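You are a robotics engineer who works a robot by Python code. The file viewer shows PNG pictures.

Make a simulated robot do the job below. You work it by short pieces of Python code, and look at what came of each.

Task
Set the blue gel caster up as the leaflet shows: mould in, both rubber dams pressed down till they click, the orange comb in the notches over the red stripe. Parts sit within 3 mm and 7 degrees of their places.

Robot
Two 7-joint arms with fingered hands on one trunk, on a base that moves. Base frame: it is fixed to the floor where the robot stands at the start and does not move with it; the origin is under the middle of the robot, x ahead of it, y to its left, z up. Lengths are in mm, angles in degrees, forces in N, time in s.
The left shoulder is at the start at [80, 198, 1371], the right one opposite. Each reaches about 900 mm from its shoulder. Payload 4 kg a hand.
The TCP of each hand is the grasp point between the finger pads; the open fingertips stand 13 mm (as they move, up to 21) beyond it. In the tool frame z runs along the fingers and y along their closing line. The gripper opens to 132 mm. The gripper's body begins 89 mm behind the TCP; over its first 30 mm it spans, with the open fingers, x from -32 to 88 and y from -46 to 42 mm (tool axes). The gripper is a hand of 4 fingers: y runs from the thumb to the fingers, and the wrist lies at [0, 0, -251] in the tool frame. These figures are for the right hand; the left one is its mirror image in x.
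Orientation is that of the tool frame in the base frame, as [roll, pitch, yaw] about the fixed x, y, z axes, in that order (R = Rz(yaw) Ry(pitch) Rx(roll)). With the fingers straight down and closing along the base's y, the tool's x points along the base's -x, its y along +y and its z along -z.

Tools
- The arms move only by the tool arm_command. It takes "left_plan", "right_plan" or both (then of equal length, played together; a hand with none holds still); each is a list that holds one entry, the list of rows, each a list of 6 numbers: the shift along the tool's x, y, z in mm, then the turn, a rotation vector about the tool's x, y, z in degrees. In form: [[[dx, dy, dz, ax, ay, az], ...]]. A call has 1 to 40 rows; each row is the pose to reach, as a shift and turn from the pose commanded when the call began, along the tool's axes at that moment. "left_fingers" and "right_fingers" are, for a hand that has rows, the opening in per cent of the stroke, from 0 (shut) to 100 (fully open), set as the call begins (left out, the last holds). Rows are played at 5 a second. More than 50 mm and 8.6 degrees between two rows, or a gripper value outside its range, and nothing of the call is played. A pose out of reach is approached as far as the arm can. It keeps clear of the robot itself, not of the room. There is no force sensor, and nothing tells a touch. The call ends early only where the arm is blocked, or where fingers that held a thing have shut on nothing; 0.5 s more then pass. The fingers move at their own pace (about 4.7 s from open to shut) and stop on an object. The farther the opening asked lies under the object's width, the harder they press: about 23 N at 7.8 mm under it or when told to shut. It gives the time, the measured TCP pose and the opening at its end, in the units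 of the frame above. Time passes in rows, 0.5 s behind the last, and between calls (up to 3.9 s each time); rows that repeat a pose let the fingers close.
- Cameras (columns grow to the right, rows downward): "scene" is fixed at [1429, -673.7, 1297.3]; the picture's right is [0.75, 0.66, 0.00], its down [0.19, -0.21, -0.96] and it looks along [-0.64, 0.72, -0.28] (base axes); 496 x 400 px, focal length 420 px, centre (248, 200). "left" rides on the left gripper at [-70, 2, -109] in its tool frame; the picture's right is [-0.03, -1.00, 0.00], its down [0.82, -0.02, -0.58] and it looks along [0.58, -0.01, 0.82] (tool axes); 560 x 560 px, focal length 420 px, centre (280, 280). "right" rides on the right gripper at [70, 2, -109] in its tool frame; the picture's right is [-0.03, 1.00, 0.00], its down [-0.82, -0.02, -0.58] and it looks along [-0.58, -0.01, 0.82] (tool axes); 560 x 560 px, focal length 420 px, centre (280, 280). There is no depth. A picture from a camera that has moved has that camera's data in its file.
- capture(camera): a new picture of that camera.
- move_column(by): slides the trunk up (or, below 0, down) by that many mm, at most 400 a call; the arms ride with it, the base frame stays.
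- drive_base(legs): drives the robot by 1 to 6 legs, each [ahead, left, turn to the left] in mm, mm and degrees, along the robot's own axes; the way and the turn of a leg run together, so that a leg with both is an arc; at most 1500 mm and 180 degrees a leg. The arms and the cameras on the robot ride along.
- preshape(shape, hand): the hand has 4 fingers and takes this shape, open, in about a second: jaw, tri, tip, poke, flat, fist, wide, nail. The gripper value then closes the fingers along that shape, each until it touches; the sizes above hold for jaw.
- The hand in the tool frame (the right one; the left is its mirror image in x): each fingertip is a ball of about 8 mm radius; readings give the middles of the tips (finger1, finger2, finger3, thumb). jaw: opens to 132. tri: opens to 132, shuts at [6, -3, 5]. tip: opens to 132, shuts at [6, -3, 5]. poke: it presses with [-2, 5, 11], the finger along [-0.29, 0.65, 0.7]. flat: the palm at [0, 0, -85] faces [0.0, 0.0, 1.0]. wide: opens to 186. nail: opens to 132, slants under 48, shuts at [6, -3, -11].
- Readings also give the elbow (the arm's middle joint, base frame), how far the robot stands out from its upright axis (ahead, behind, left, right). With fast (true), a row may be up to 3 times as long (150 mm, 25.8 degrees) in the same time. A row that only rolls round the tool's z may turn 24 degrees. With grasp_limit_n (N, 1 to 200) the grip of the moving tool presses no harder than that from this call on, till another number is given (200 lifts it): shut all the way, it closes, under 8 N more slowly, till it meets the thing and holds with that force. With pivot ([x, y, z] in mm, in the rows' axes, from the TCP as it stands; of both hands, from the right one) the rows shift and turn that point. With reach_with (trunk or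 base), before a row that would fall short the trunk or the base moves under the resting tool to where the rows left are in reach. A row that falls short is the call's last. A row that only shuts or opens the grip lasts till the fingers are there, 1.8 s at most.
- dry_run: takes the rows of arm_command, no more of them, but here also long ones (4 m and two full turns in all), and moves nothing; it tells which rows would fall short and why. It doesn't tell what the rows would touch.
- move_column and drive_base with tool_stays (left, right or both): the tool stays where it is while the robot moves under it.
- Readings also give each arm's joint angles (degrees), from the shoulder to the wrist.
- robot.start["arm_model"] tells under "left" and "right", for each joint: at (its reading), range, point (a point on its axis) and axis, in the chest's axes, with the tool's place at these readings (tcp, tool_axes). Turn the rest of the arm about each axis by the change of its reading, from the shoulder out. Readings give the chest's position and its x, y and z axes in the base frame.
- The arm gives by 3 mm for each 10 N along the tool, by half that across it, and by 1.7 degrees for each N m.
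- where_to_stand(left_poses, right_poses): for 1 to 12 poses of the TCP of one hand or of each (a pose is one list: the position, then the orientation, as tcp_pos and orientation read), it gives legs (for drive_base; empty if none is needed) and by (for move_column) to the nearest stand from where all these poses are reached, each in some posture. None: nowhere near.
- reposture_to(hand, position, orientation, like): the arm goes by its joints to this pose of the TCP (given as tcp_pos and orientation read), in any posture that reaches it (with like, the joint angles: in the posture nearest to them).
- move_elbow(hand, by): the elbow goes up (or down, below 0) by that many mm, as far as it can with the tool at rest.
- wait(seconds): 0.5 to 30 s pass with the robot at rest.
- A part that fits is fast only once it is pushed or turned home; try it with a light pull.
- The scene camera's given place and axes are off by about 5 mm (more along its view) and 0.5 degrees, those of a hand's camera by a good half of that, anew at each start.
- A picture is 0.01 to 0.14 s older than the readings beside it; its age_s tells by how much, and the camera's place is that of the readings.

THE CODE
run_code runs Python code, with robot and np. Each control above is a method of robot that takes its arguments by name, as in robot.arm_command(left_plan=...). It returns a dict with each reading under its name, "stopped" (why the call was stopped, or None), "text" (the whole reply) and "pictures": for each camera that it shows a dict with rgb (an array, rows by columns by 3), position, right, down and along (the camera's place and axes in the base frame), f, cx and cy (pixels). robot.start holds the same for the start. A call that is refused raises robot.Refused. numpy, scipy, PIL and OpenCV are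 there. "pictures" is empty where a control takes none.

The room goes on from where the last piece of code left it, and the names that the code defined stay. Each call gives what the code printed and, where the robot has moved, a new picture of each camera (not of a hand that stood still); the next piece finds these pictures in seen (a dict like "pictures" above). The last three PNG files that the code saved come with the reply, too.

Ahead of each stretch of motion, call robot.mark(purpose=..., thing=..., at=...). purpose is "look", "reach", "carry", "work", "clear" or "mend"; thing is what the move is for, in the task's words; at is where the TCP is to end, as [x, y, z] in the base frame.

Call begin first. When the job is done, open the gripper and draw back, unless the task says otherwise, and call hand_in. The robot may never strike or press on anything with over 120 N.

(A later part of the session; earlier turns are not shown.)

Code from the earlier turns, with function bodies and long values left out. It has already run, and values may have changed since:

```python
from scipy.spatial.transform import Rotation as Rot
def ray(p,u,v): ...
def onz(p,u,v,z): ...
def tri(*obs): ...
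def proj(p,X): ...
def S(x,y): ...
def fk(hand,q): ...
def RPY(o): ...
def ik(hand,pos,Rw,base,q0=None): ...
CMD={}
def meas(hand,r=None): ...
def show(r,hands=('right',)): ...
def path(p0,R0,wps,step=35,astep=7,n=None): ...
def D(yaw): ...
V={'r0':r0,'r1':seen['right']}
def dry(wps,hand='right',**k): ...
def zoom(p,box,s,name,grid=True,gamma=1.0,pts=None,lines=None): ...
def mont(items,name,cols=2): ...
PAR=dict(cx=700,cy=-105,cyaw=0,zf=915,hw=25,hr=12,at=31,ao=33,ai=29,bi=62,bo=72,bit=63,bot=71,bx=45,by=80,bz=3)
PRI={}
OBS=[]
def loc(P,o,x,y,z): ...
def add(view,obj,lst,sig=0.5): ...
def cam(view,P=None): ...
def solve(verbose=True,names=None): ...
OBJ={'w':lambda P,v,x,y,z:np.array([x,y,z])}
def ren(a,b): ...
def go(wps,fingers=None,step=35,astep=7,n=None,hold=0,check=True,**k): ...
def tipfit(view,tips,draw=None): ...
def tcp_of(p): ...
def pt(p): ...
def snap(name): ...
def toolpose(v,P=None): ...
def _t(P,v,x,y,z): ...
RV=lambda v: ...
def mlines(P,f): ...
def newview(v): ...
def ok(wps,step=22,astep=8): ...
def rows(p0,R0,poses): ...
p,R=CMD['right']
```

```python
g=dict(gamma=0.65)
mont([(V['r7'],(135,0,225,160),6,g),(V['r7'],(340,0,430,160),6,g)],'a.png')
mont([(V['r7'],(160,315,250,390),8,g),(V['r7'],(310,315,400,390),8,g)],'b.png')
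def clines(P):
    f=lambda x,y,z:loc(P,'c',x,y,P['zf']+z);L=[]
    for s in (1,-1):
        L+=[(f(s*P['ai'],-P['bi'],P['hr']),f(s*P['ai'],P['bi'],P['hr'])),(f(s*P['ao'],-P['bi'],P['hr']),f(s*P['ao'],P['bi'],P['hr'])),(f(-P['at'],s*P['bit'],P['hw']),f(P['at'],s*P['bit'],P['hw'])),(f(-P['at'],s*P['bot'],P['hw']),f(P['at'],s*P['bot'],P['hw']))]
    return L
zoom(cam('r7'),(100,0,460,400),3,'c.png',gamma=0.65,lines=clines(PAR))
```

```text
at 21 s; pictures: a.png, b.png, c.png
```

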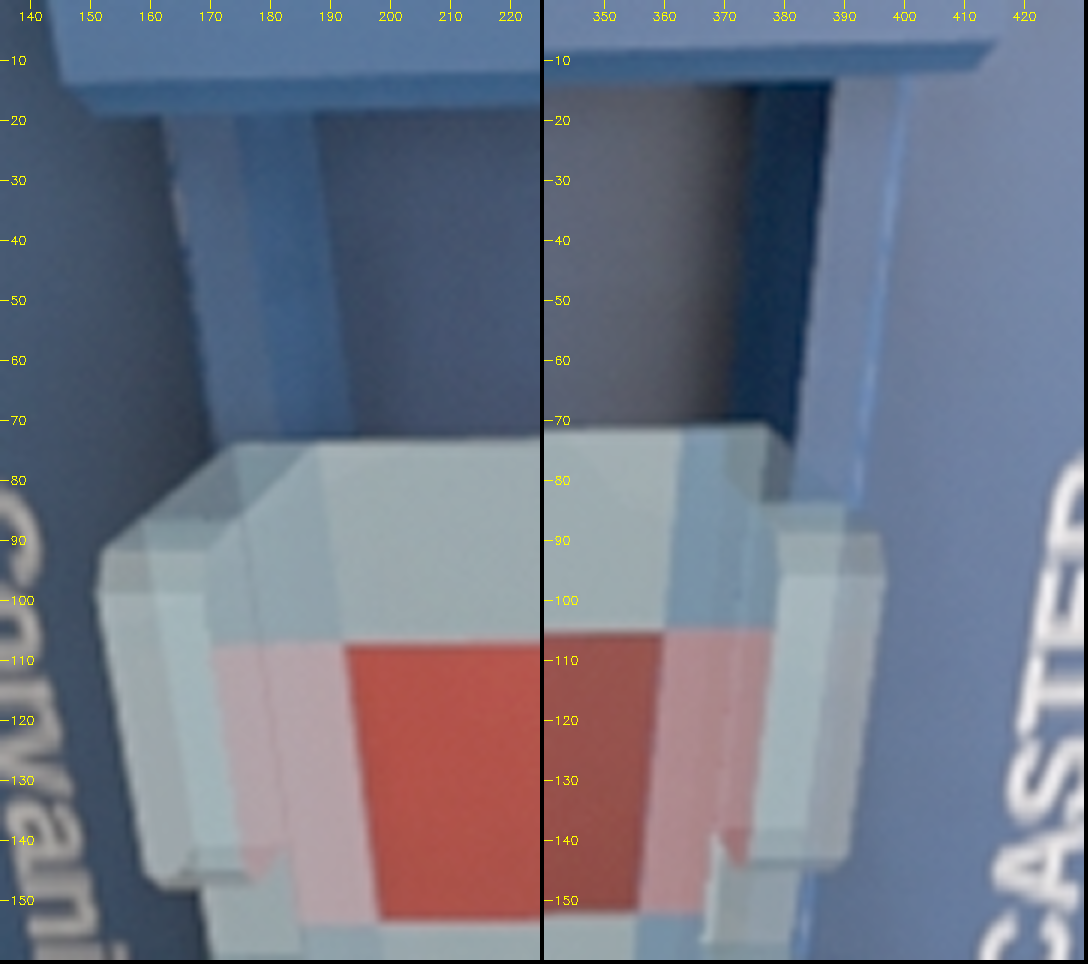

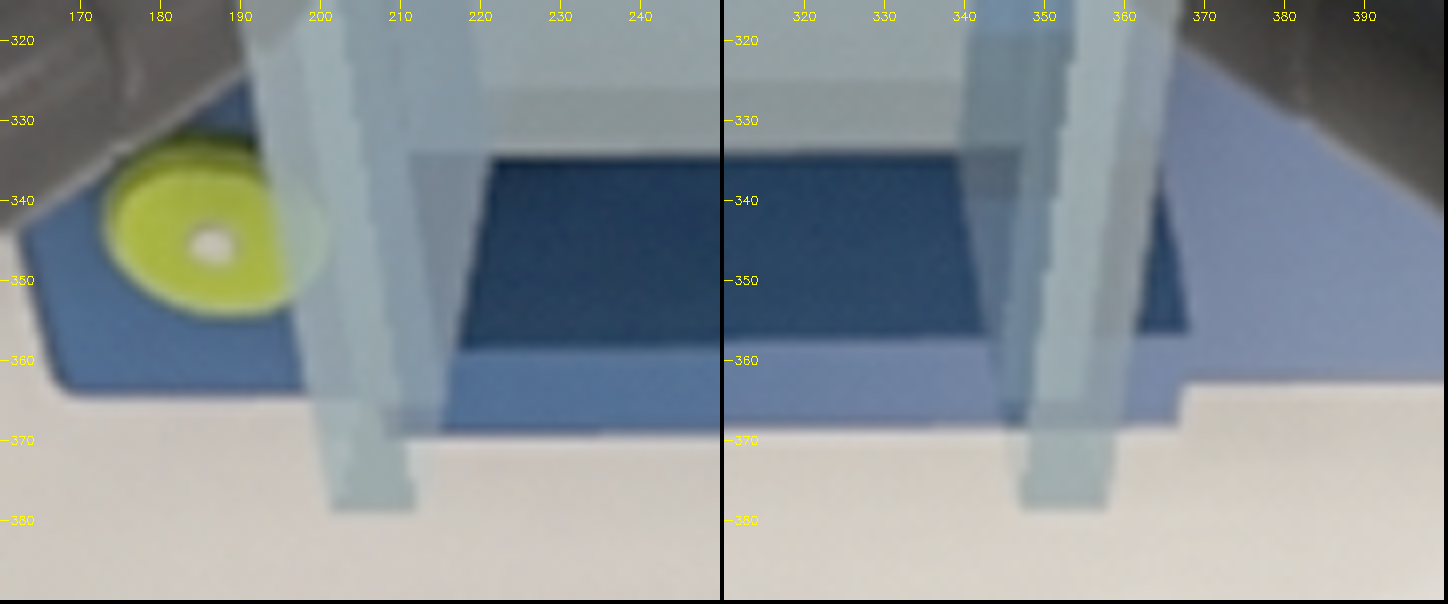

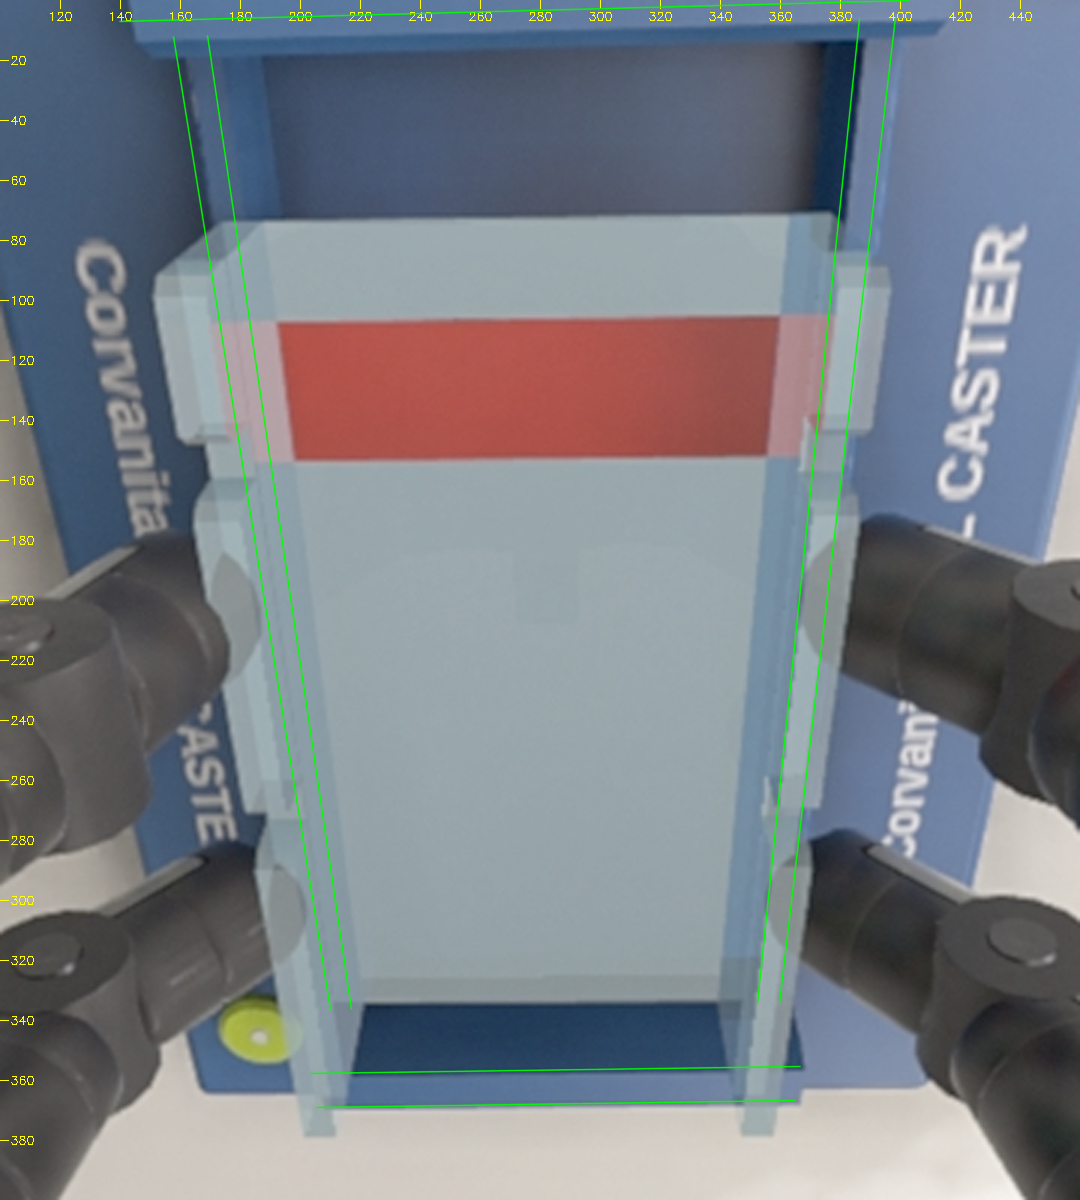

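```python
newview('r7')
PAR.update(f_1=55,f_2=40,f_3=55)
add('r7','c',[('-at,bit,zf+hw',145.2,14.3),('at,bit,zf+hw',415.5,6.3),('at,-bit,zf+hw',368.2,356.6),('at,-bot,zf+hw',366.9,368.2),('-bx,-by,zf+bz',186.5,345.8),('ai,f_1,zf+hr',388,15),('ai,f_2,zf+hr',382,70),('-ai,f_3,zf+hr',174,20)])
def free(name,pos,yaw,tilt=1.5):
    PAR.update({name+'x':pos[0],name+'y':pos[1],name+'z':pos[2],name+'yaw':yaw,name+'a':0,name+'b':0});PRI[name+'a']=(0,tilt);PRI[name+'b']=(0,tilt)
    OBJ[name]=lambda P,v,x,y,z:opose(name,P)[0]+opose(name,P)[1]@np.array([x,y,z])
def opose(n,P=None):
    P=P or PAR;a,b,c=np.radians([P[n+'a'],P[n+'b'],P[n+'yaw']])
    R=np.array([[1,0,0],[0,np.cos(a),-np.sin(a)],[0,np.sin(a),np.cos(a)]])@np.array([[np.cos(b),0,np.sin(b)],[0,1,0],[-np.sin(b),0,np.cos(b)]])@np.array([[np.cos(c),-np.sin(c),0],[np.sin(c),np.cos(c),0],[0,0,1]])
    return np.array([P[n+'x'],P[n+'y'],P[n+'z']]),R
free('hm',[704,-108,935],179.4)
add('r7','hm',[('mi,ys1,mf',192.3,107.3),('-mi,ys1,mf',360,105.2),('mi,ys2,mf',198.2,153.6),('-mi,ys2,mf',355.7,152),('mi,ml,mf',221.6,334.3),('-mi,ml,mf',339.2,333.4),('mw,mlt,mh',201.3,379),('-mw,mlt,mh',358,378.5),('mw,-mlt,mh',151,98.7),('-mw,-mlt,mh',397,95.7)])
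solve()
print(toolpose('r7')[0],[round(PAR[f'r7_{i}'],2) for i in range(6)])
print('delta',loc(PAR,'c',0,0,PAR['zf'])-opose('hm')[0],PAR['cyaw']+180-PAR['hmyaw'])
```

```text
cx=705.97±0.6 cy=-107.56±0.5 cyaw=-0.58±0.1 zf=916.74±0.9 hw=23.45±0.3 hr=11.77±0.3 at=35.58±0.2 ao=34.14±0.2 ai=30.85±0.2 bi=62.65±0.3 bo=72.63±0.3 bit=64.32±0.3 bot=71.45±0.3 bx=50.02±0.2 by=76.18±0.3 bz=2.85±0.4 H0=1.02±0.4 L0=-0.00±2.0 S0=-0.88±3.5 H1=-1.51±0.3 L1=-0.00±2.0 S1=3.32±3.6 H2=1.44±0.4 L2=-0.00±2.0 S2=0.78±3.4 H3=-0.10±0.1 L3=0.00±0.2 S3=0.29±0.2 H4=-0.05±0.1 L4=0.00±0.2 S4=0.28±0.2 H5=-0.18±0.1 L5=-0.00±0.2 S5=0.36±0.2 aib=29.55±0.3 mx=926.57±0.7 my=-65.87±0.7 myaw=2.07±0.1 mw=29.10±0.1 ml=50.07±0.3 mlt=48.85±0.2 mh=28.80±0.6 zm=907.70±0.9 ox=1016.19±1.2 oy=-107.31±0.8 oyaw=1.67±0.6 ot=1.96±0.4 ow=35.49±0.3 otw=14.63±0.3 oh=45.59±0.7 osh=29.55±0.7 ohk=11.40±0.8 ohi=29.92±0.3 ob=16.47±0.8 mi=24.97±0.1 mf=2.90±0.6 ys1=-41.07±0.2 ys2=-26.98±0.2 yn=-33.97±0.2 nw=2.74±0.2 nwt=3.74±0.1 nz=20.09±0.6 hmx=703.77±0.6 hmy=-108.31±0.6 hmz=936.30±1.0 hmyaw=178.83±0.1 hma=-0.14±0.2 hmb=-0.23±0.2
rms 0.5103665705208907
[ 703.4 -107.5  963.7] [-0.44, -0.42, -1.17, 0.06, -0.07, 0.0]
delta [  2.2   0.7 -19.6] 0.5876459644031797
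at 21 s; pictures: none, as the robot has not moved
```

```python
p,R=CMD['right'];R2=RV([0.1,0.15,0.59])@R
r=go([(p+[2.2,0.7,-4],R2),(p+[2.2,0.7,-20.2],R2)],step=4.5)
snap('r8')
zoom(cam('r8'),(100,0,460,420),3,'c.png',gamma=0.65,lines=clines(PAR))
```

```text
t 22.4 stopped None
right [707.6, -107.5, 945.9] [-179.7, -0.4, 89.8] w 52.9 q [41.7, -16.9, 20.2, 111.7, 115.2, 154.1, 132.6] elbow [428.5, -196.5, 1102.7]
  cmd [ 708.4 -106.   945.8] err [-0.8 -1.5  0.1] [ 0.3  0.1 -0.2]
r8 [ 706.1 -106.7  944.8] [-179.77, -0.36, 90.07]
at 22 s; pictures: scene, right, c.png
```

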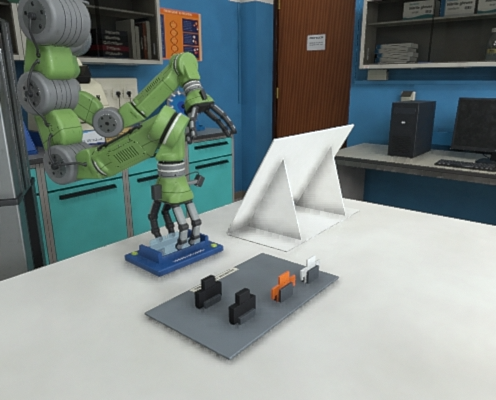

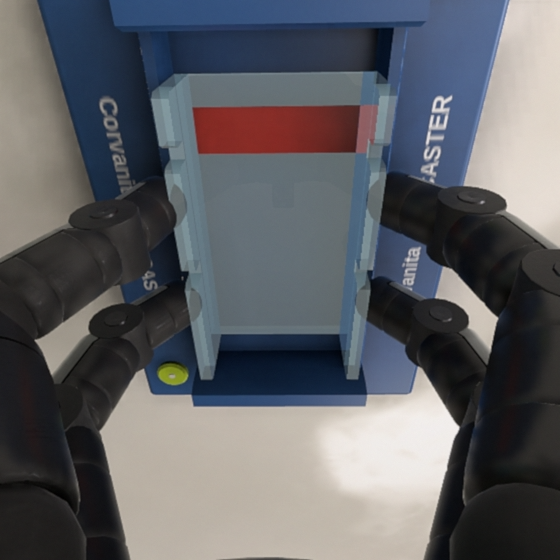

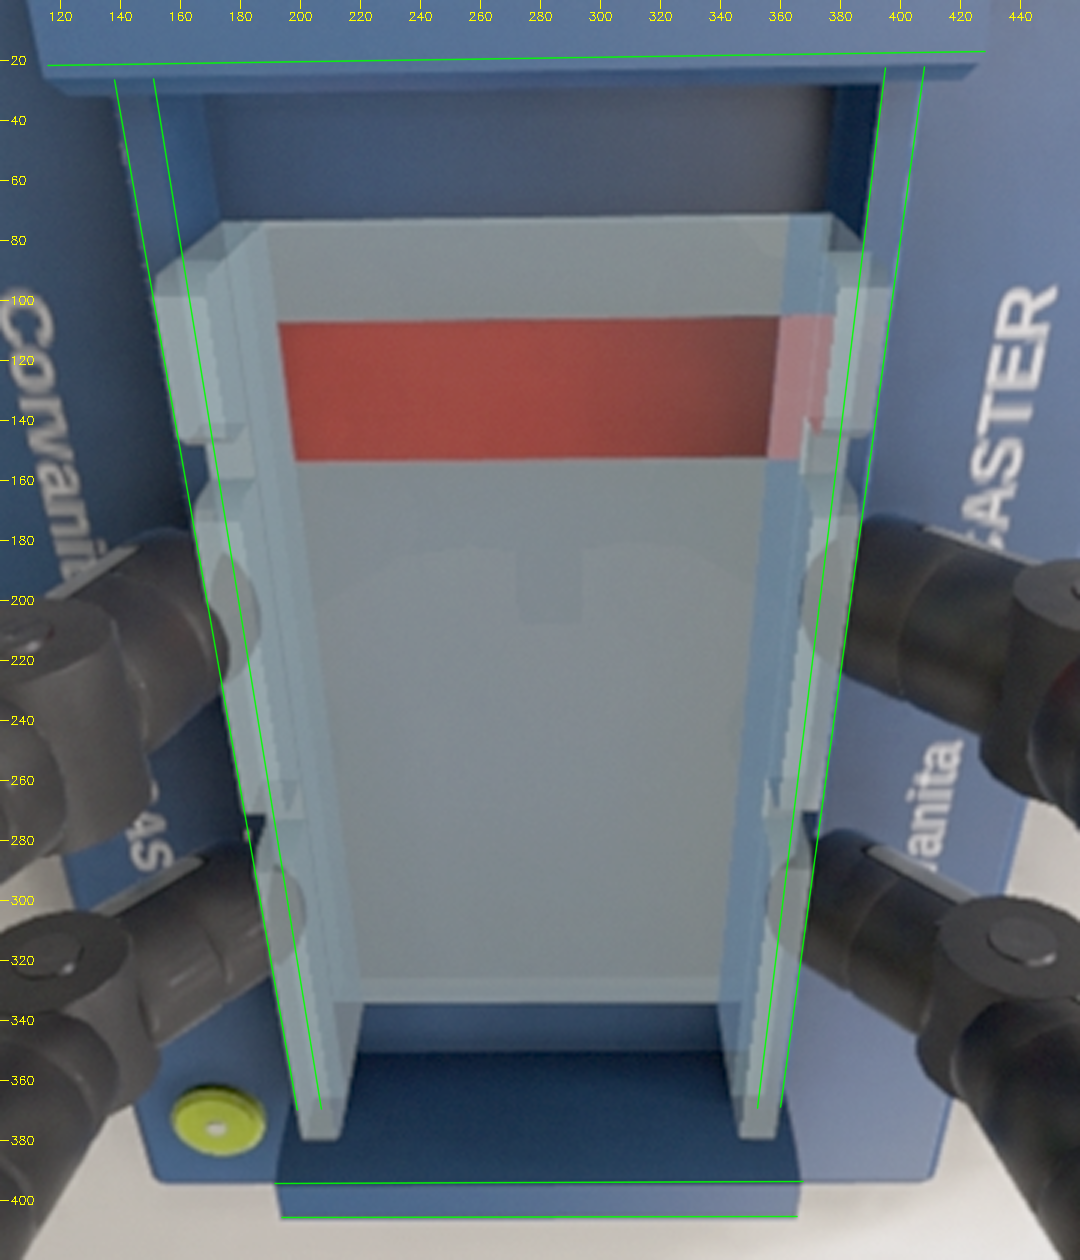

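```python
newview('r8')
add('r8','c',[('-at,bit,zf+hw',114,26.3),('at,bit,zf+hw',427,21),('-at,-bit,zf+hw',192,395),('at,-bit,zf+hw',367,394.2),('-at,-bot,zf+hw',193.7,406.5),('at,-bot,zf+hw',366,406),('-bx,-by,zf+bz',172,376.2)])
free('hn',[706,-107.5,917],179.4)
add('r8','hn',[('mi,ys1,mf',192.4,107.4),('-mi,ys1,mf',360.1,105.3),('mi,ys2,mf',198.3,153.7),('-mi,ys2,mf',355.8,152.2),('mi,ml,mf',221.3,334.3),('-mi,ml,mf',339.3,333.6),('mw,mlt,mh',200.7,380),('-mw,mlt,mh',358.3,379.3),('mw,-mlt,mh',151,98.7),('-mw,-mlt,mh',397,95.9)])
solve(names=['cx','cy','zf','cyaw','hnx','hny','hnz','hnyaw','hna','hnb','bi'])
print(toolpose('r8')[0],'delta',loc(PAR,'c',0,0,PAR['zf'])-opose('hn')[0])
# dams from the scene picture and r3
zoom(V['r3'],(60,405,170,540),8,'a.png',gamma=0.45)
```

```text
cx=705.87±0.5 cy=-107.68±0.4 cyaw=-0.57±0.1 zf=916.98±0.8 bi=62.58±0.3 hnx=706.44±0.5 hny=-106.86±0.5 hnz=917.71±1.0 hnyaw=179.32±0.1 hna=-0.16±0.2 hnb=-0.10±0.2
rms 0.511127906642014
[ 706.1 -106.2  944.8] delta [-0.6 -0.8 -0.7]
at 22 s; pictures: a.png
```

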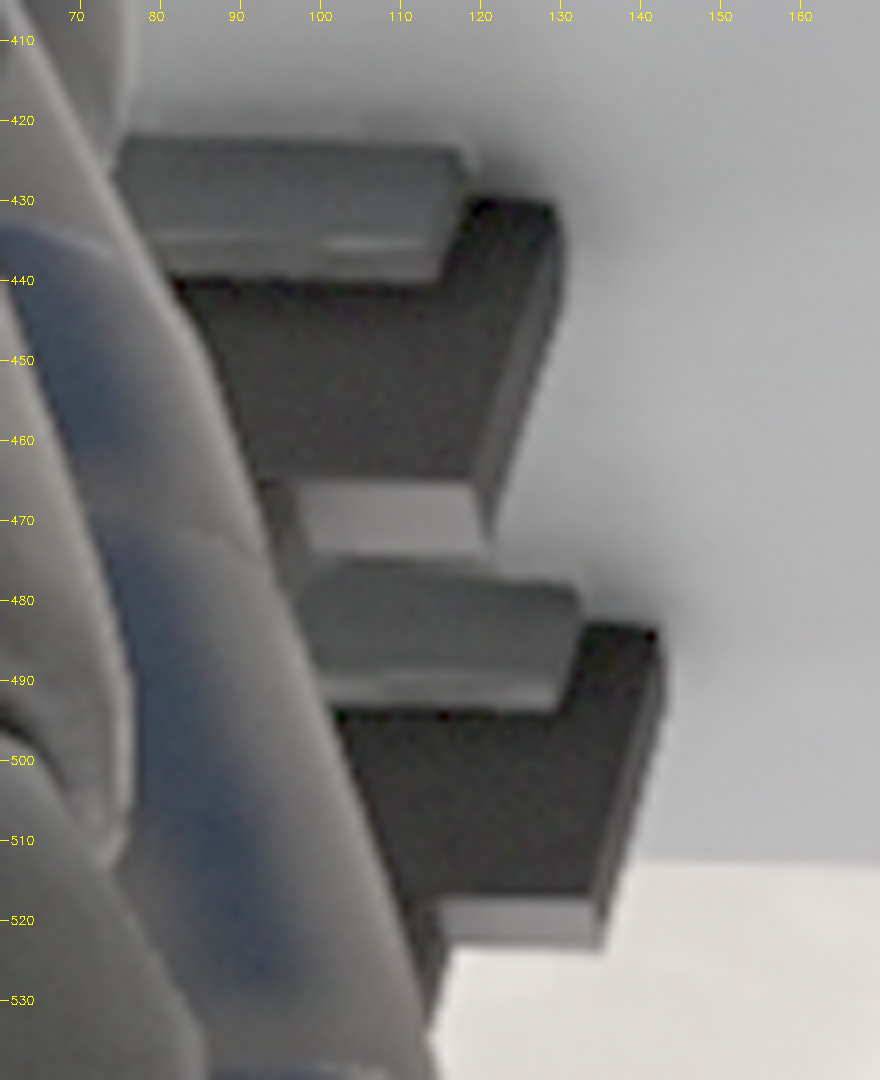

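```python
PAR.update(dx=930,dy=-215,dyaw=2,ex=1012,ey=-212,eyaw=2,dt=6,dw=29,dh=33,dtt=5,dtw=14.6,dH=53)
PRI['dyaw']=(2,1);PRI['eyaw']=(2,1)
add('s','d',[('-dt,-dw,zm+dh',194.8,292.6),('dt,dw,zm+dh',221.2,281.8),('-dtt,-dtw,zm+dH',201.1,279.6),('dtt,dtw,zm+dH',214.9,276),('dt,-dw,zm+dh',199.3,293.7),('-dtt,dtw,zm+dH',211.1,274.9)])
add('s','e',[('-dt,-dw,zm+dh',228.6,307.1),('dt,dw,zm+dh',255.6,295.1),('-dtt,-dtw,zm+dH',235,293.5),('dtt,dtw,zm+dH',249.6,289.1),('dt,-dw,zm+dh',234,308.5),('-dtt,dtw,zm+dH',245.2,288)])
add('r3','d',[('-dt,dw,zm+dh',118.7,465.4),('dt,dw,zm+dh',121,474.5)]);add('r3','e',[('-dt,dw,zm+dh',133.8,517.3),('dt,dw,zm+dh',135.7,524)])
DN=['dx','dy','dyaw','ex','ey','eyaw','dt','dw','dh','dtt','dtw','dH','zm'];solve(names=DN)
p,R=CMD['right']
robot.mark(purpose="clear",thing="mould",at=[706,-107,975])
q=p+[-0.4,-0.7,-0.6]
r=go([(q,R)],fingers=55,hold=2)
r=go([(q+[0,0,28],R)],step=14)
snap('r9')
```

```text
zm=907.87±0.9 dx=926.25±1.1 dy=-210.60±0.8 dyaw=2.23±0.8 ex=1005.43±1.3 ey=-207.57±0.9 eyaw=2.29±0.7 dt=5.73±0.3 dw=28.63±0.5 dh=30.59±0.7 dtt=4.72±0.5 dtw=12.82±0.5 dH=47.94±0.8
rms 0.5107117381037205
t 23.5 stopped None
right [706.3, -107.9, 944.5] [-179.5, -0.4, 89.8] w 69.9 q [41.8, -16.9, 19.7, 111.9, 115.7, 153.6, 132.9] elbow [426.2, -197.2, 1100.9]
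  cmd [ 708.  -106.7  945.2] err [-1.7 -1.2 -0.7] [ 0.3  0.3 -0.2]
t 24.7 stopped None
right [708.2, -106.9, 973.6] [-179.7, -0.5, 89.9] w 71.6 q [42.0, -21.8, 31.9, 108.1, 105.6, 164.7, 122.7] elbow [435.7, -197.3, 1112.4]
  cmd [ 708.  -106.7  973.2] err [ 0.2 -0.2  0.4] [ 0.4  0.1 -0.1]
r9 [ 707.1 -108.3  971.7] [-179.57, -0.4, 90.0]
at 25 s; pictures: scene, right
```

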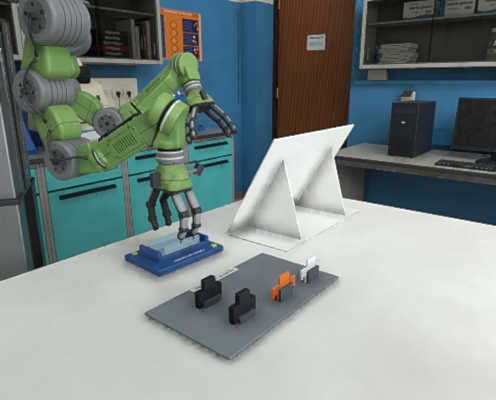

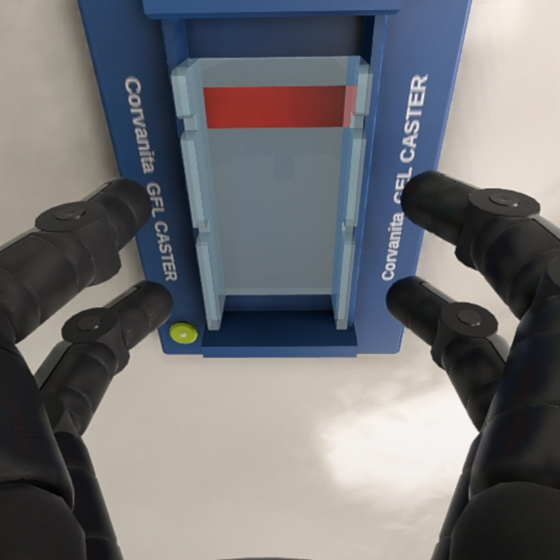

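```python
robot.mark(purpose="reach",thing="first rubber dam",at=[926.3,-210.6,947])
r=go([([780,-140,990],D(90.5)),([900,-198,992],D(92)),([927.2,-209.5,983],RV([-0.3,-0.25,0])@D(92.2))],fingers=27,step=28)
print(r['right_fingertips']);snap('r10')
zoom(V['r10'],(200,90,360,300),6,'a.png',gamma=0.5)
zoom(V['r9'],(130,0,410,370),4,'b.png',gamma=0.65)
```

```text
t 27.1 stopped None
right [929.2, -211.8, 980.1] [179.9, 0.0, 92.3] w 36.1 q [61.1, 22.5, 15.1, 72.6, 124.2, 142.4, 120.1] elbow [628.7, -200.2, 1163.5]
  cmd [ 927.2 -209.5  983. ] err [ 2.  -2.3 -2.9] [0.3 0.2 0.1]
[[17.9, 26.5, 4.2], [-18.2, 26.1, 4.7], [-18.4, -26.0, 5.4], [18.1, -24.5, 5.2]]
r10 [ 927.4 -211.3  978.8] [179.96, 0.09, 92.42]
at 27 s; pictures: scene, right, a.png, b.png
```

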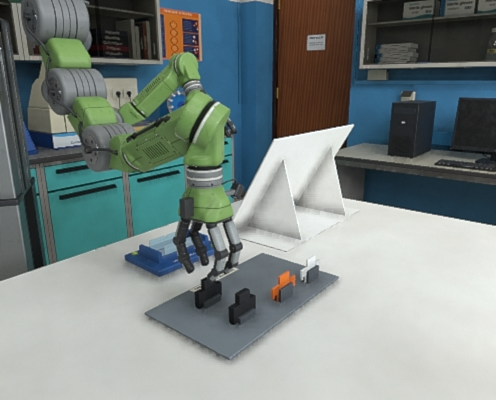

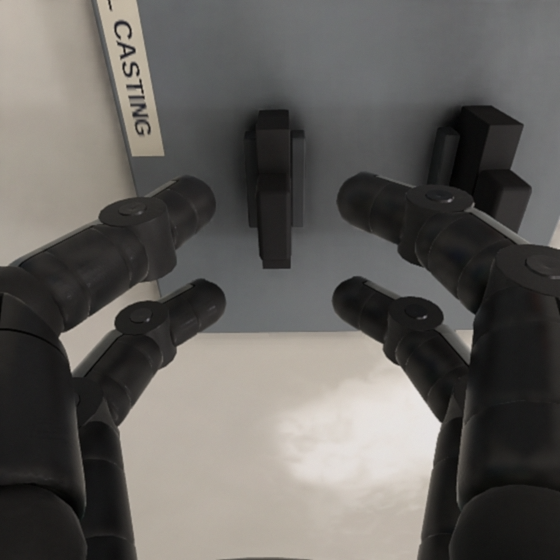

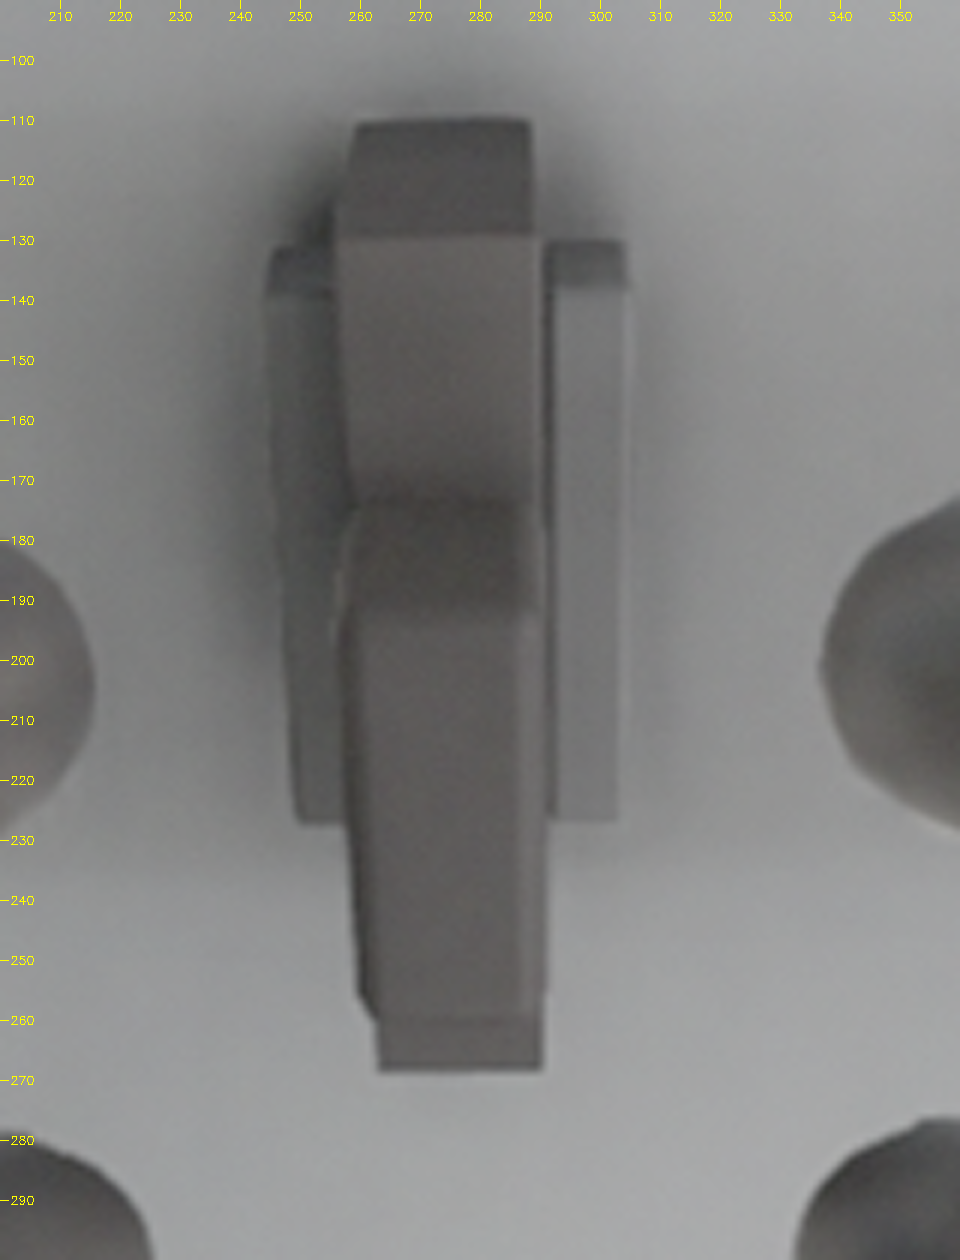

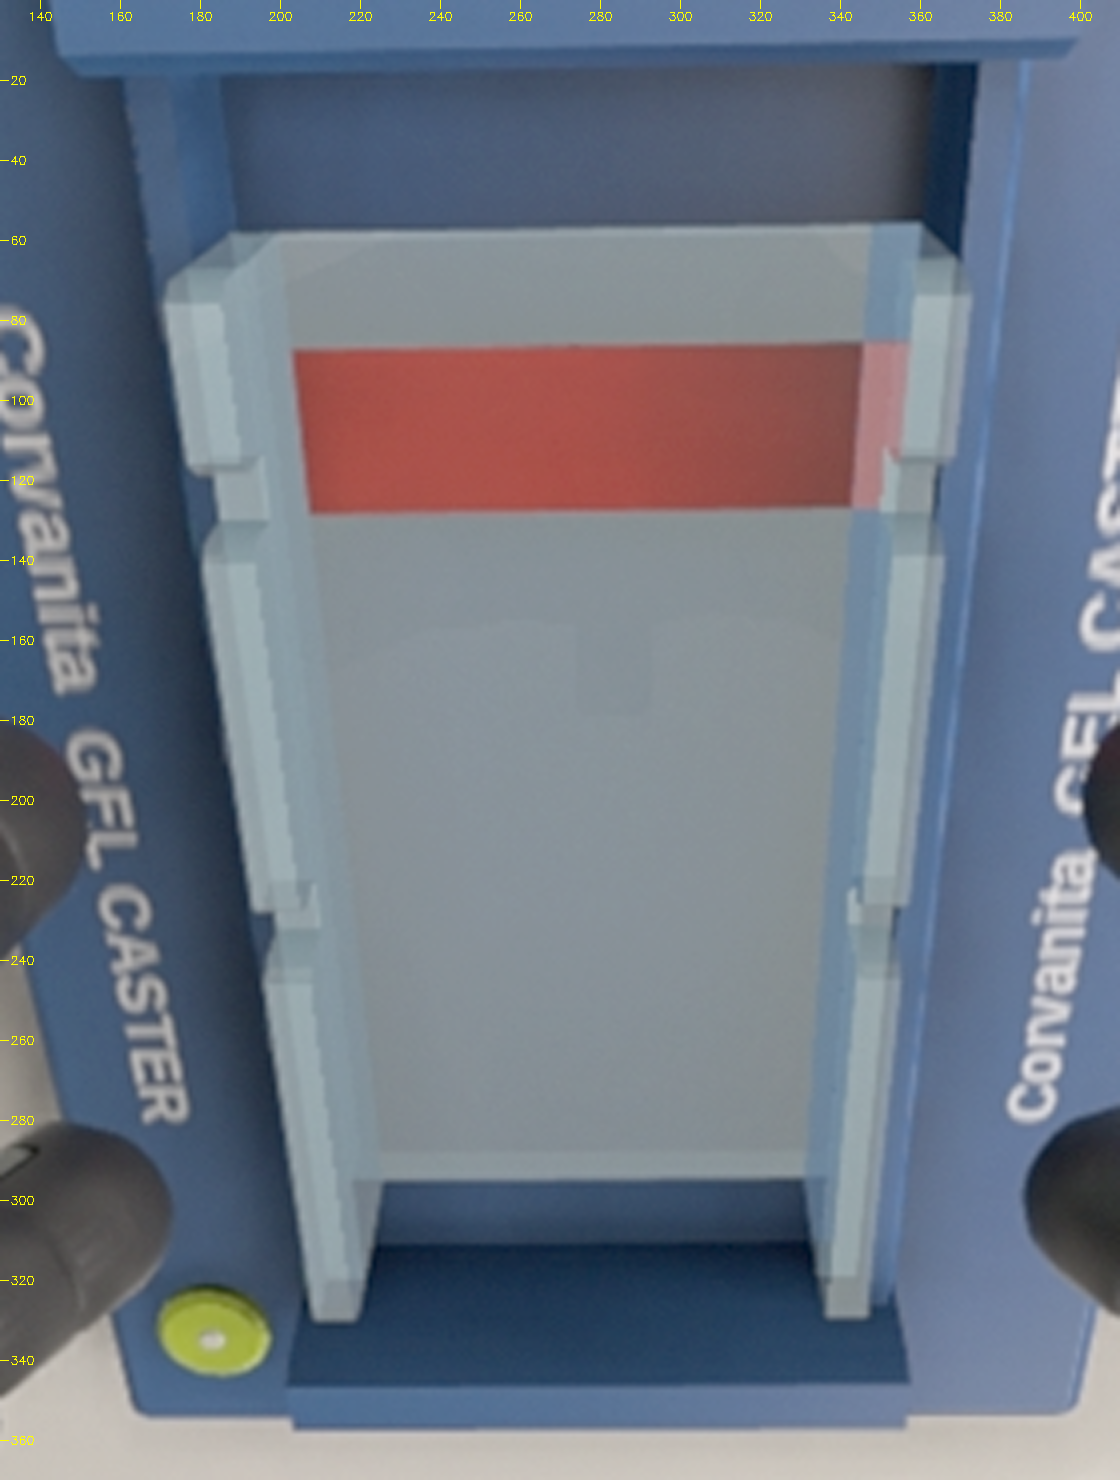

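```python
newview('r9');newview('r10')
Z=lambda x,y:(130+x/4,y/4)
add('r9','c',[('-at,bit,zf+hw',*Z(58,56)),('at,bit,zf+hw',*Z(1080,37)),('-at,-bit,zf+hw',*Z(287,1387)),('at,-bit,zf+hw',*Z(909,1382)),('-at,-bot,zf+hw',*Z(294,1430)),('at,-bot,zf+hw',*Z(905,1427)),('-bx,-by,zf+bz',*Z(212,1340))])
free('n',[706,-107.5,917],179.4,0.1)
add('r9','n',[('mi,ys1,mf',*Z(292,351)),('-mi,ys1,mf',*Z(863,342)),('mi,ys2,mf',*Z(310,514)),('-mi,ys2,mf',*Z(851,507)),('mi,ml,mf',*Z(383,1180)),('-mi,ml,mf',*Z(804,1178)),('mw,mlt,mh',*Z(312,1321)),('-mw,mlt,mh',*Z(870,1317)),('mw,-mlt,mh',*Z(163,303)),('-mw,-mlt,mh',*Z(971,293))])
PAR.update(dtc=4.3)
add('r10','d',[('-dt,dw,zm+dh',255.6,130),('dt,dw,zm+dh',290,129.4),('-dt,-dw,zm+dh',263,268.7),('dt,-dw,zm+dh',290.4,268.5),('-dtc,dtw,zm+dH',259.3,192.5),('dtc,dtw,zm+dH',287,192),('-dtc,-dtw,zm+dH',262.5,260),('dtc,-dtw,zm+dH',287.3,259.7),('0,dtw,zm+dh',274,173)])
solve(names=DN+['dtc','cx','cy','zf','cyaw','nx','ny','nz','nyaw','bi','ml'])
print(toolpose('r10')[0])
zoom(V['r10'],(420,90,550,250),7,'a.png',gamma=0.5)
```

```text
cx=706.24±0.6 cy=-107.42±0.7 cyaw=-0.37±0.2 zf=922.30±1.5 bi=61.38±0.6 ml=39.08±1.2 zm=923.67±2.9 nz=964.06±4.7 dx=872.65±5.7 dy=-189.92±2.8 dyaw=1.96±0.3 ex=924.95±8.0 ey=-182.39±3.1 eyaw=9.87±1.2 dt=5.42±0.2 dw=27.08±0.6 dh=10.27±2.3 dtt=3.62±0.5 dtw=12.51±0.3 dH=26.34±2.4 nx=706.77±0.6 ny=-93.06±1.7 nyaw=179.52±0.2 dtc=4.32±0.1
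rms 84.73032663310646
  out r3 c -at,-bot,zf+hw [  1.5 -11. ]
  out r3 c -at,-bit,zf+hw [  2.1 -11.1]
  out r3 c -at,-bo,zf [0.7 2.8]
  out r3 c -ao,-bi,zf+hr [ 1.1 -2.6]
  out r3 c -ai,-bi,zf+hr [ 0.5 -2.9]
  out r3 c -at,bit,zf+hw [ -4.3 -10.6]
  out r3 c -at,bot,zf+hw [ -5.  -10.9]
  out r3 c -at,bo,zf [-6.1  2.5]
  out r3 c -ao,bi,zf+hr [-5.6 -2.8]
  out r3 c -ai,bi,zf+hr [-5.3 -3.2]
  out r3 c at,-bit,zf+hw [-11.6   3.2]
  out r3 c aib,-bi,zf [-9.1 -0.1]
  out r3 c ai,-bi,zf+hr [-10.5   6. ]
  out r3 c ai,bi,zf+hr [0.6 5.5]
  out r3 c at,bit,zf+hw [1.5 3.1]
  out r3 c at,bot,zf+hw [3.1 3.1]
  out r3 c -bx,-by,zf+bz [6.3 1.1]
  out s c -bx,-by,zf+bz [-5.8  1.5]
  out s c bx,by,zf+bz [14.5  0.5]
  out s c at,-bo,zf [0.5 4.7]
  out s c -at,-bot,zf+hw [-4.4 -0.5]
  out s c -at,bit,zf+hw [ 7.3 -2.7]
  out s c at,bot,zf+hw [13.4 -1.4]
  out r3 m -mw,-mlt,zm+mh [  2.6 -15.8]
  out r3 m -mw,mlt,zm+mh [ -1.1 -17.9]
  out r3 m mw,mlt,zm+mh [-0.  -2.3]
  out s m -mw,-mlt,zm+mh [ 1.  -3.6]
  out s m mw,mlt,zm+mh [-0.1 -2. ]
  out s m mw,-ml,zm [-0.5 -9. ]
  out s m -mw,-ml,zm [ 0.2 -8.9]
  out s o -ot,-otw,zm+oh [-2.   0.8]
  out s o ot,otw,zm+oh [-2.5  1.6]
  out s o -ot,-ow,zm+osh [-2.1  0.7]
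  out s o ot,ow,zm+osh [-2.6  2.6]
  out s o ot,ow,zm+ohk [-2.6  0.9]
  out r4 m mi,ys1,zm+mf [3.1 0. ]
  out r4 m -mi,ys1,zm+mf [-2.5  0.6]
  out r4 m mi,ys2,zm+mf [ 1.8 -0.3]
  out r4 m -mi,ys2,zm+mf [-1.5 -0. ]
  out r4 m mi,ml,zm+mf [-1.  7.]
  out r4 m -mi,ml,zm+mf [1.3 7.2]
  out r4 m mw,mlt,zm+mh [-2.2  0.6]
  out r4 m -mw,mlt,zm+mh [2.6 0.3]
  out r4 m mw,-mlt,zm+mh [  4.5 -12.7]
  out r4 m -mw,-mlt,zm+mh [ -3.1 -12.9]
  out r4 m mw,yn+nw,zm+nz [88.2 -4. ]
  out r4 m -mw,yn+nw,zm+nz [-91.3  -0.3]
  out r4 m mw,yn+nwt,zm+mh [3.5 0. ]
  out r4 m -mw,yn+nwt,zm+mh [-2.3 -0.2]
  out r4 m mw,yn-nwt,zm+mh [ 4.3 -0.2]
  out r4 m -mw,yn-nwt,zm+mh [-2.8  0. ]
  out r3 m mi,ys1,zm+mf [-0.2  1.8]
  out r3 m mi,ys2,zm+mf [-0.2  1.8]
  out r3 m mw,yn-nw,zm+nz [  -0.1 -557.8]
  out r3 m mw,yn+nw,zm+nz [  86.4 -549.1]
  out s d -dt,-dw,zm+dh [-0.8  2.2]
  out s d dt,dw,zm+dh [5.5 1.7]
  out s d -dtt,-dtw,zm+dH [1.3 1.1]
  out s d dtt,dtw,zm+dH [3.8 0.2]
  out s d dt,-dw,zm+dh [0.3 3.6]
  out s d -dtt,dtw,zm+dH [ 3.9 -0.1]
  out s e -dt,-dw,zm+dh [-1.3 -0.5]
  out s e dt,dw,zm+dh [ 0.3 -3. ]
  out s e -dtt,-dtw,zm+dH [-0.3 -2.3]
  out s e dtt,dtw,zm+dH [-0.2 -3.9]
  out s e -dtt,dtw,zm+dH [-0.4 -4.1]
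  out r3 d -dt,dw,zm+dh [ 0.1 -4.9]
  out r3 e dt,dw,zm+dh [0.5 5.1]
  out r9 c -at,bit,zf+hw [ 1.3 -0.2]
  out r9 c at,bit,zf+hw [-1.5 -0.3]
[ 873.6 -194.4  965.5]
at 27 s; pictures: a.png
```

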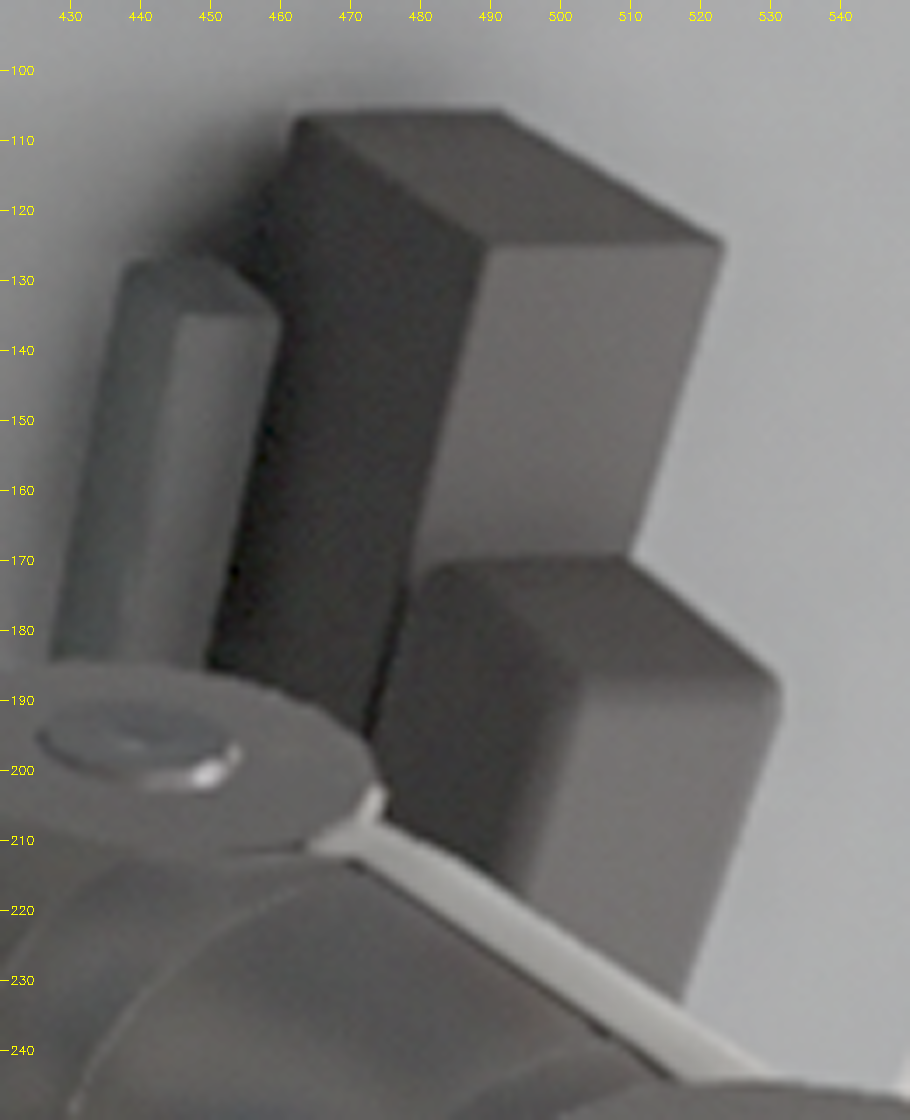

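```python
OBS[:]=[(o[0],'ms')+o[2:] if o[1]=='n' else o for o in OBS]
for k in ('nx','ny','nyaw','na','nb'): PAR.pop(k);PRI.pop(k,None)
del OBJ['n']
for k in PAR:
    if k in PRI: PAR[k]=PRI[k][0]
free('ms',[706,-107.5,917],179.4,0.1);free('hn',[706,-107,917],179.4);free('hm',[704,-108,936],179)
PAR.update(cx=706,cy=-107.6,cyaw=-.6,zf=917,hw=23.4,hr=11.8,at=35.6,ao=34.1,ai=30.9,bi=62.6,bo=72.6,bit=64.3,bot=71.4,bx=50,by=76.2,bz=2.9,aib=29.5,mx=926.6,my=-65.9,myaw=2,mw=29.1,ml=50,mlt=48.9,mh=28.8,zm=907.7,ox=1016,oy=-107.3,oyaw=1.7,ow=35.5,otw=14.6,oh=45.6,osh=29.5,ohk=11.4,ohi=30,ob=16.5,mi=25,mf=2.9,ys1=-41,ys2=-27,yn=-34,nw=2.7,nwt=3.7,nz=20,dx=926,dy=-210.6,ex=1005.4,ey=-207.6,dt=5.7,dw=28.6,dh=30.6,dtt=4.7,dtw=12.8,dH=48,dtc=4.3,f_1=55,f_2=40,f_3=55)
add('r10','e',[('-dt,dw,zm+dh',489.3,125.3),('dt,dw,zm+dh',523.7,124.4),('0,dtw,zm+dh',495.5,169.5),('0,dtw,zm+dH',516.5,188.3)])
solve(names=DN+['dtc','cx','cy','zf','cyaw','msx','msy','msz','msyaw','bi','ml'])
print(toolpose('r10')[0])
```

```text
cx=705.94±0.4 cy=-107.83±0.4 cyaw=-0.58±0.1 zf=917.18±0.8 bi=62.55±0.2 ml=49.99±0.3 zm=908.08±0.8 dx=926.15±0.7 dy=-210.62±0.6 dyaw=1.99±0.2 ex=1005.90±0.9 ey=-207.71±0.7 eyaw=2.90±0.5 dt=5.81±0.1 dw=28.63±0.2 dh=30.72±0.7 dtt=4.65±0.5 dtw=13.20±0.1 dH=47.85±0.7 dtc=4.56±0.1 msx=705.59±0.5 msy=-107.45±0.5 msz=918.16±1.0 msyaw=179.32±0.1
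rms 0.5190148847027611
[ 927.2 -211.3  978.2]
at 27 s; pictures: none, as the robot has not moved
```

```python
def corr(view,pos,Rt):
    """commanded pose that brings the fitted tool pose of this view to (pos,Rt)"""
    P,R=toolpose(view);p,Rc=CMD['right']
    return p+(np.array(pos)-P),Rt@R.T@Rc
t=corr('r10',loc(PAR,'d',0,0,PAR['zm']+43.3),D(90+PAR['dyaw']))
p,R=CMD['right']
r=go([(np.r_[t[0][:2],p[2]-9],t[1]),t],step=9)
snap('r11')
def dlines(P,f):
    dt,dw,dh,dtw,dH=[P[k] for k in ('dt','dw','dh','dtw','dH')];L=[]
    for s in (1,-1):
        L+=[(f(s*dt,-dw,dh),f(s*dt,dw,dh)),(f(-dt,s*dw,dh),f(dt,s*dw,dh)),(f(s*dt,-dtw,dH),f(s*dt,dtw,dH)),(f(-dt,s*dtw,dH),f(dt,s*dtw,dH))]
    return L
zoom(cam('r11'),(150,110,410,360),5,'a.png',gamma=0.5,lines=dlines(PAR,lambda x,y,z:loc(PAR,'d',x,y,z+PAR['zm'])))
```

```text
t 28.7 stopped None
right [924.0, -211.7, 954.7] [179.6, -0.2, 91.8] w 36.1 q [61.3, 22.1, 11.6, 73.4, 129.4, 135.7, 125.4] elbow [617.3, -202.7, 1151.4]
  cmd [ 926.2 -208.8  956.2] err [-2.2 -2.9 -1.5] [ 0.5 -0.1  0. ]
r11 [ 923.9 -210.8  952.9] [179.68, -0.17, 91.9]
at 29 s; pictures: scene, right, a.png
```

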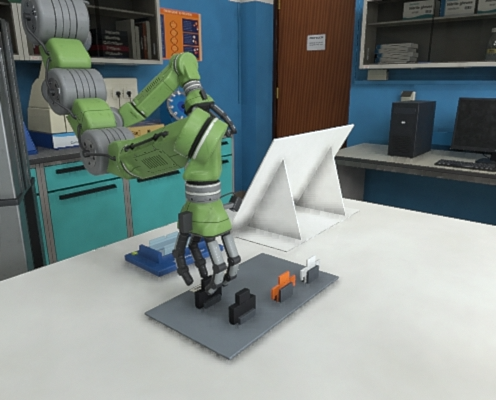

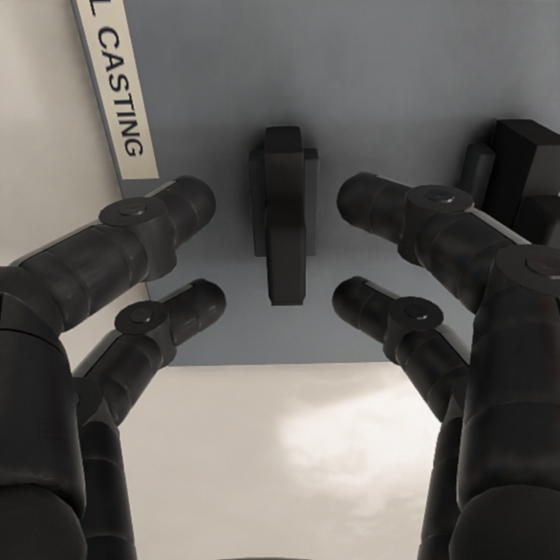

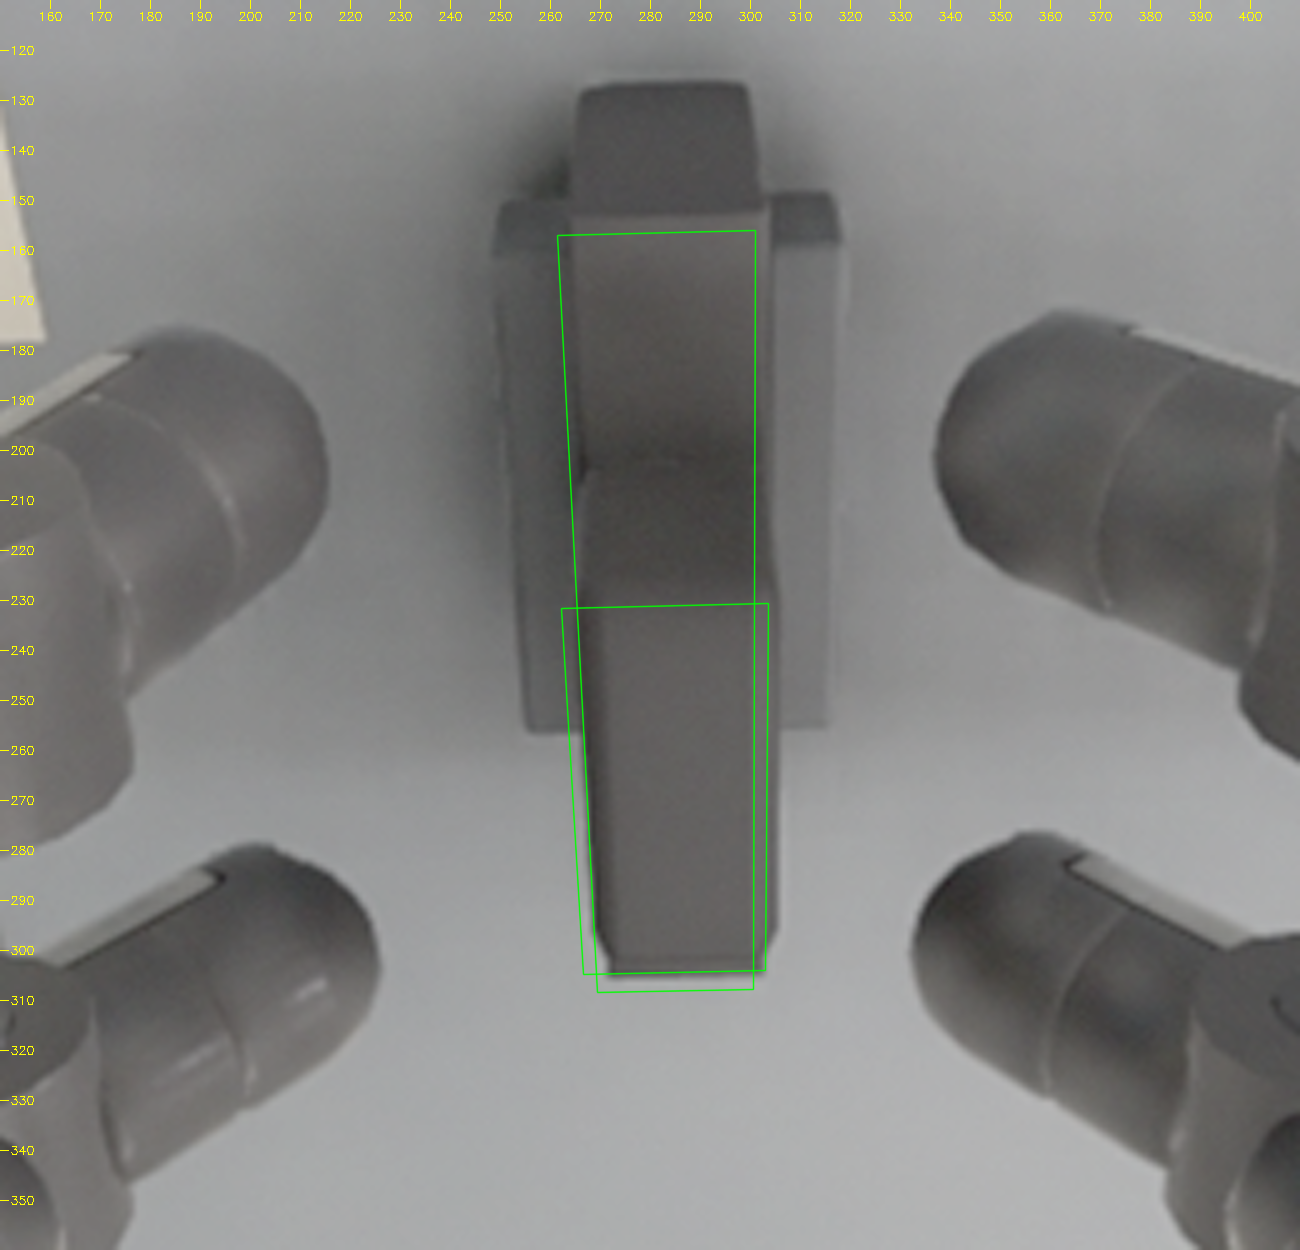

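```python
newview('r11')
add('r11','d',[('-dt,dw,zm+dh',263.8,153.3),('dt,dw,zm+dh',303.6,152.3),('-dt,-dw,zm+dh',271.6,305.5),('dt,-dw,zm+dh',303,304.8),('0,dtw,zm+dh',284.5,201.8),('0,-dtw,zm+dH',287.2,301)])
solve(names=DN)
P,R=toolpose('r11');print(P,'dam bottom in tool',R.T@(loc(PAR,'d',0,0,PAR['zm'])-P))
t=corr('r11',loc(PAR,'d',0,0,PAR['zm']+43.3),R);print(t[0]-CMD['right'][0])
if np.linalg.norm(t[0]-CMD['right'][0])<5:
    r=go([t],fingers=0,hold=6,grasp_limit_n=200)
    print(r['right_fingertips']);snap('r12')
    zoom(cam('r12'),(150,110,410,360),5,'a.png',gamma=0.5,lines=dlines(PAR,lambda x,y,z:loc(PAR,'d',x,y,z+PAR['zm'])))
```

```text
zm=907.99±0.8 dx=926.39±0.6 dy=-210.44±0.6 dyaw=2.05±0.2 ex=1006.12±0.8 ey=-207.49±0.7 eyaw=2.91±0.5 dt=5.82±0.1 dw=28.62±0.2 dh=30.67±0.6 dtt=4.66±0.5 dtw=13.17±0.1 dH=47.79±0.7
rms 0.5122552180228463
[ 923.4 -211.5  953.3] dam bottom in tool [ 0.8  2.8 45.3]
[ 3.  1. -2.]
t 30.6 stopped None
right [928.2, -210.7, 953.8] [179.6, -0.2, 91.8] w 5.1 q [61.2, 23.0, 11.1, 72.5, 130.0, 134.8, 126.2] elbow [620.2, -202.4, 1153.4]
  cmd [ 929.1 -207.8  954.2] err [-0.9 -2.9 -0.4] [ 0.5 -0.1  0. ]
[[18.1, 14.2, 5.1], [-17.9, 15.5, 4.3], [-17.6, -8.1, 5.9], [18.1, -8.8, 4.5]]
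r12 [ 927.5 -211.   953.1] [179.64, -0.14, 91.98]
at 31 s; pictures: scene, right, a.png
```

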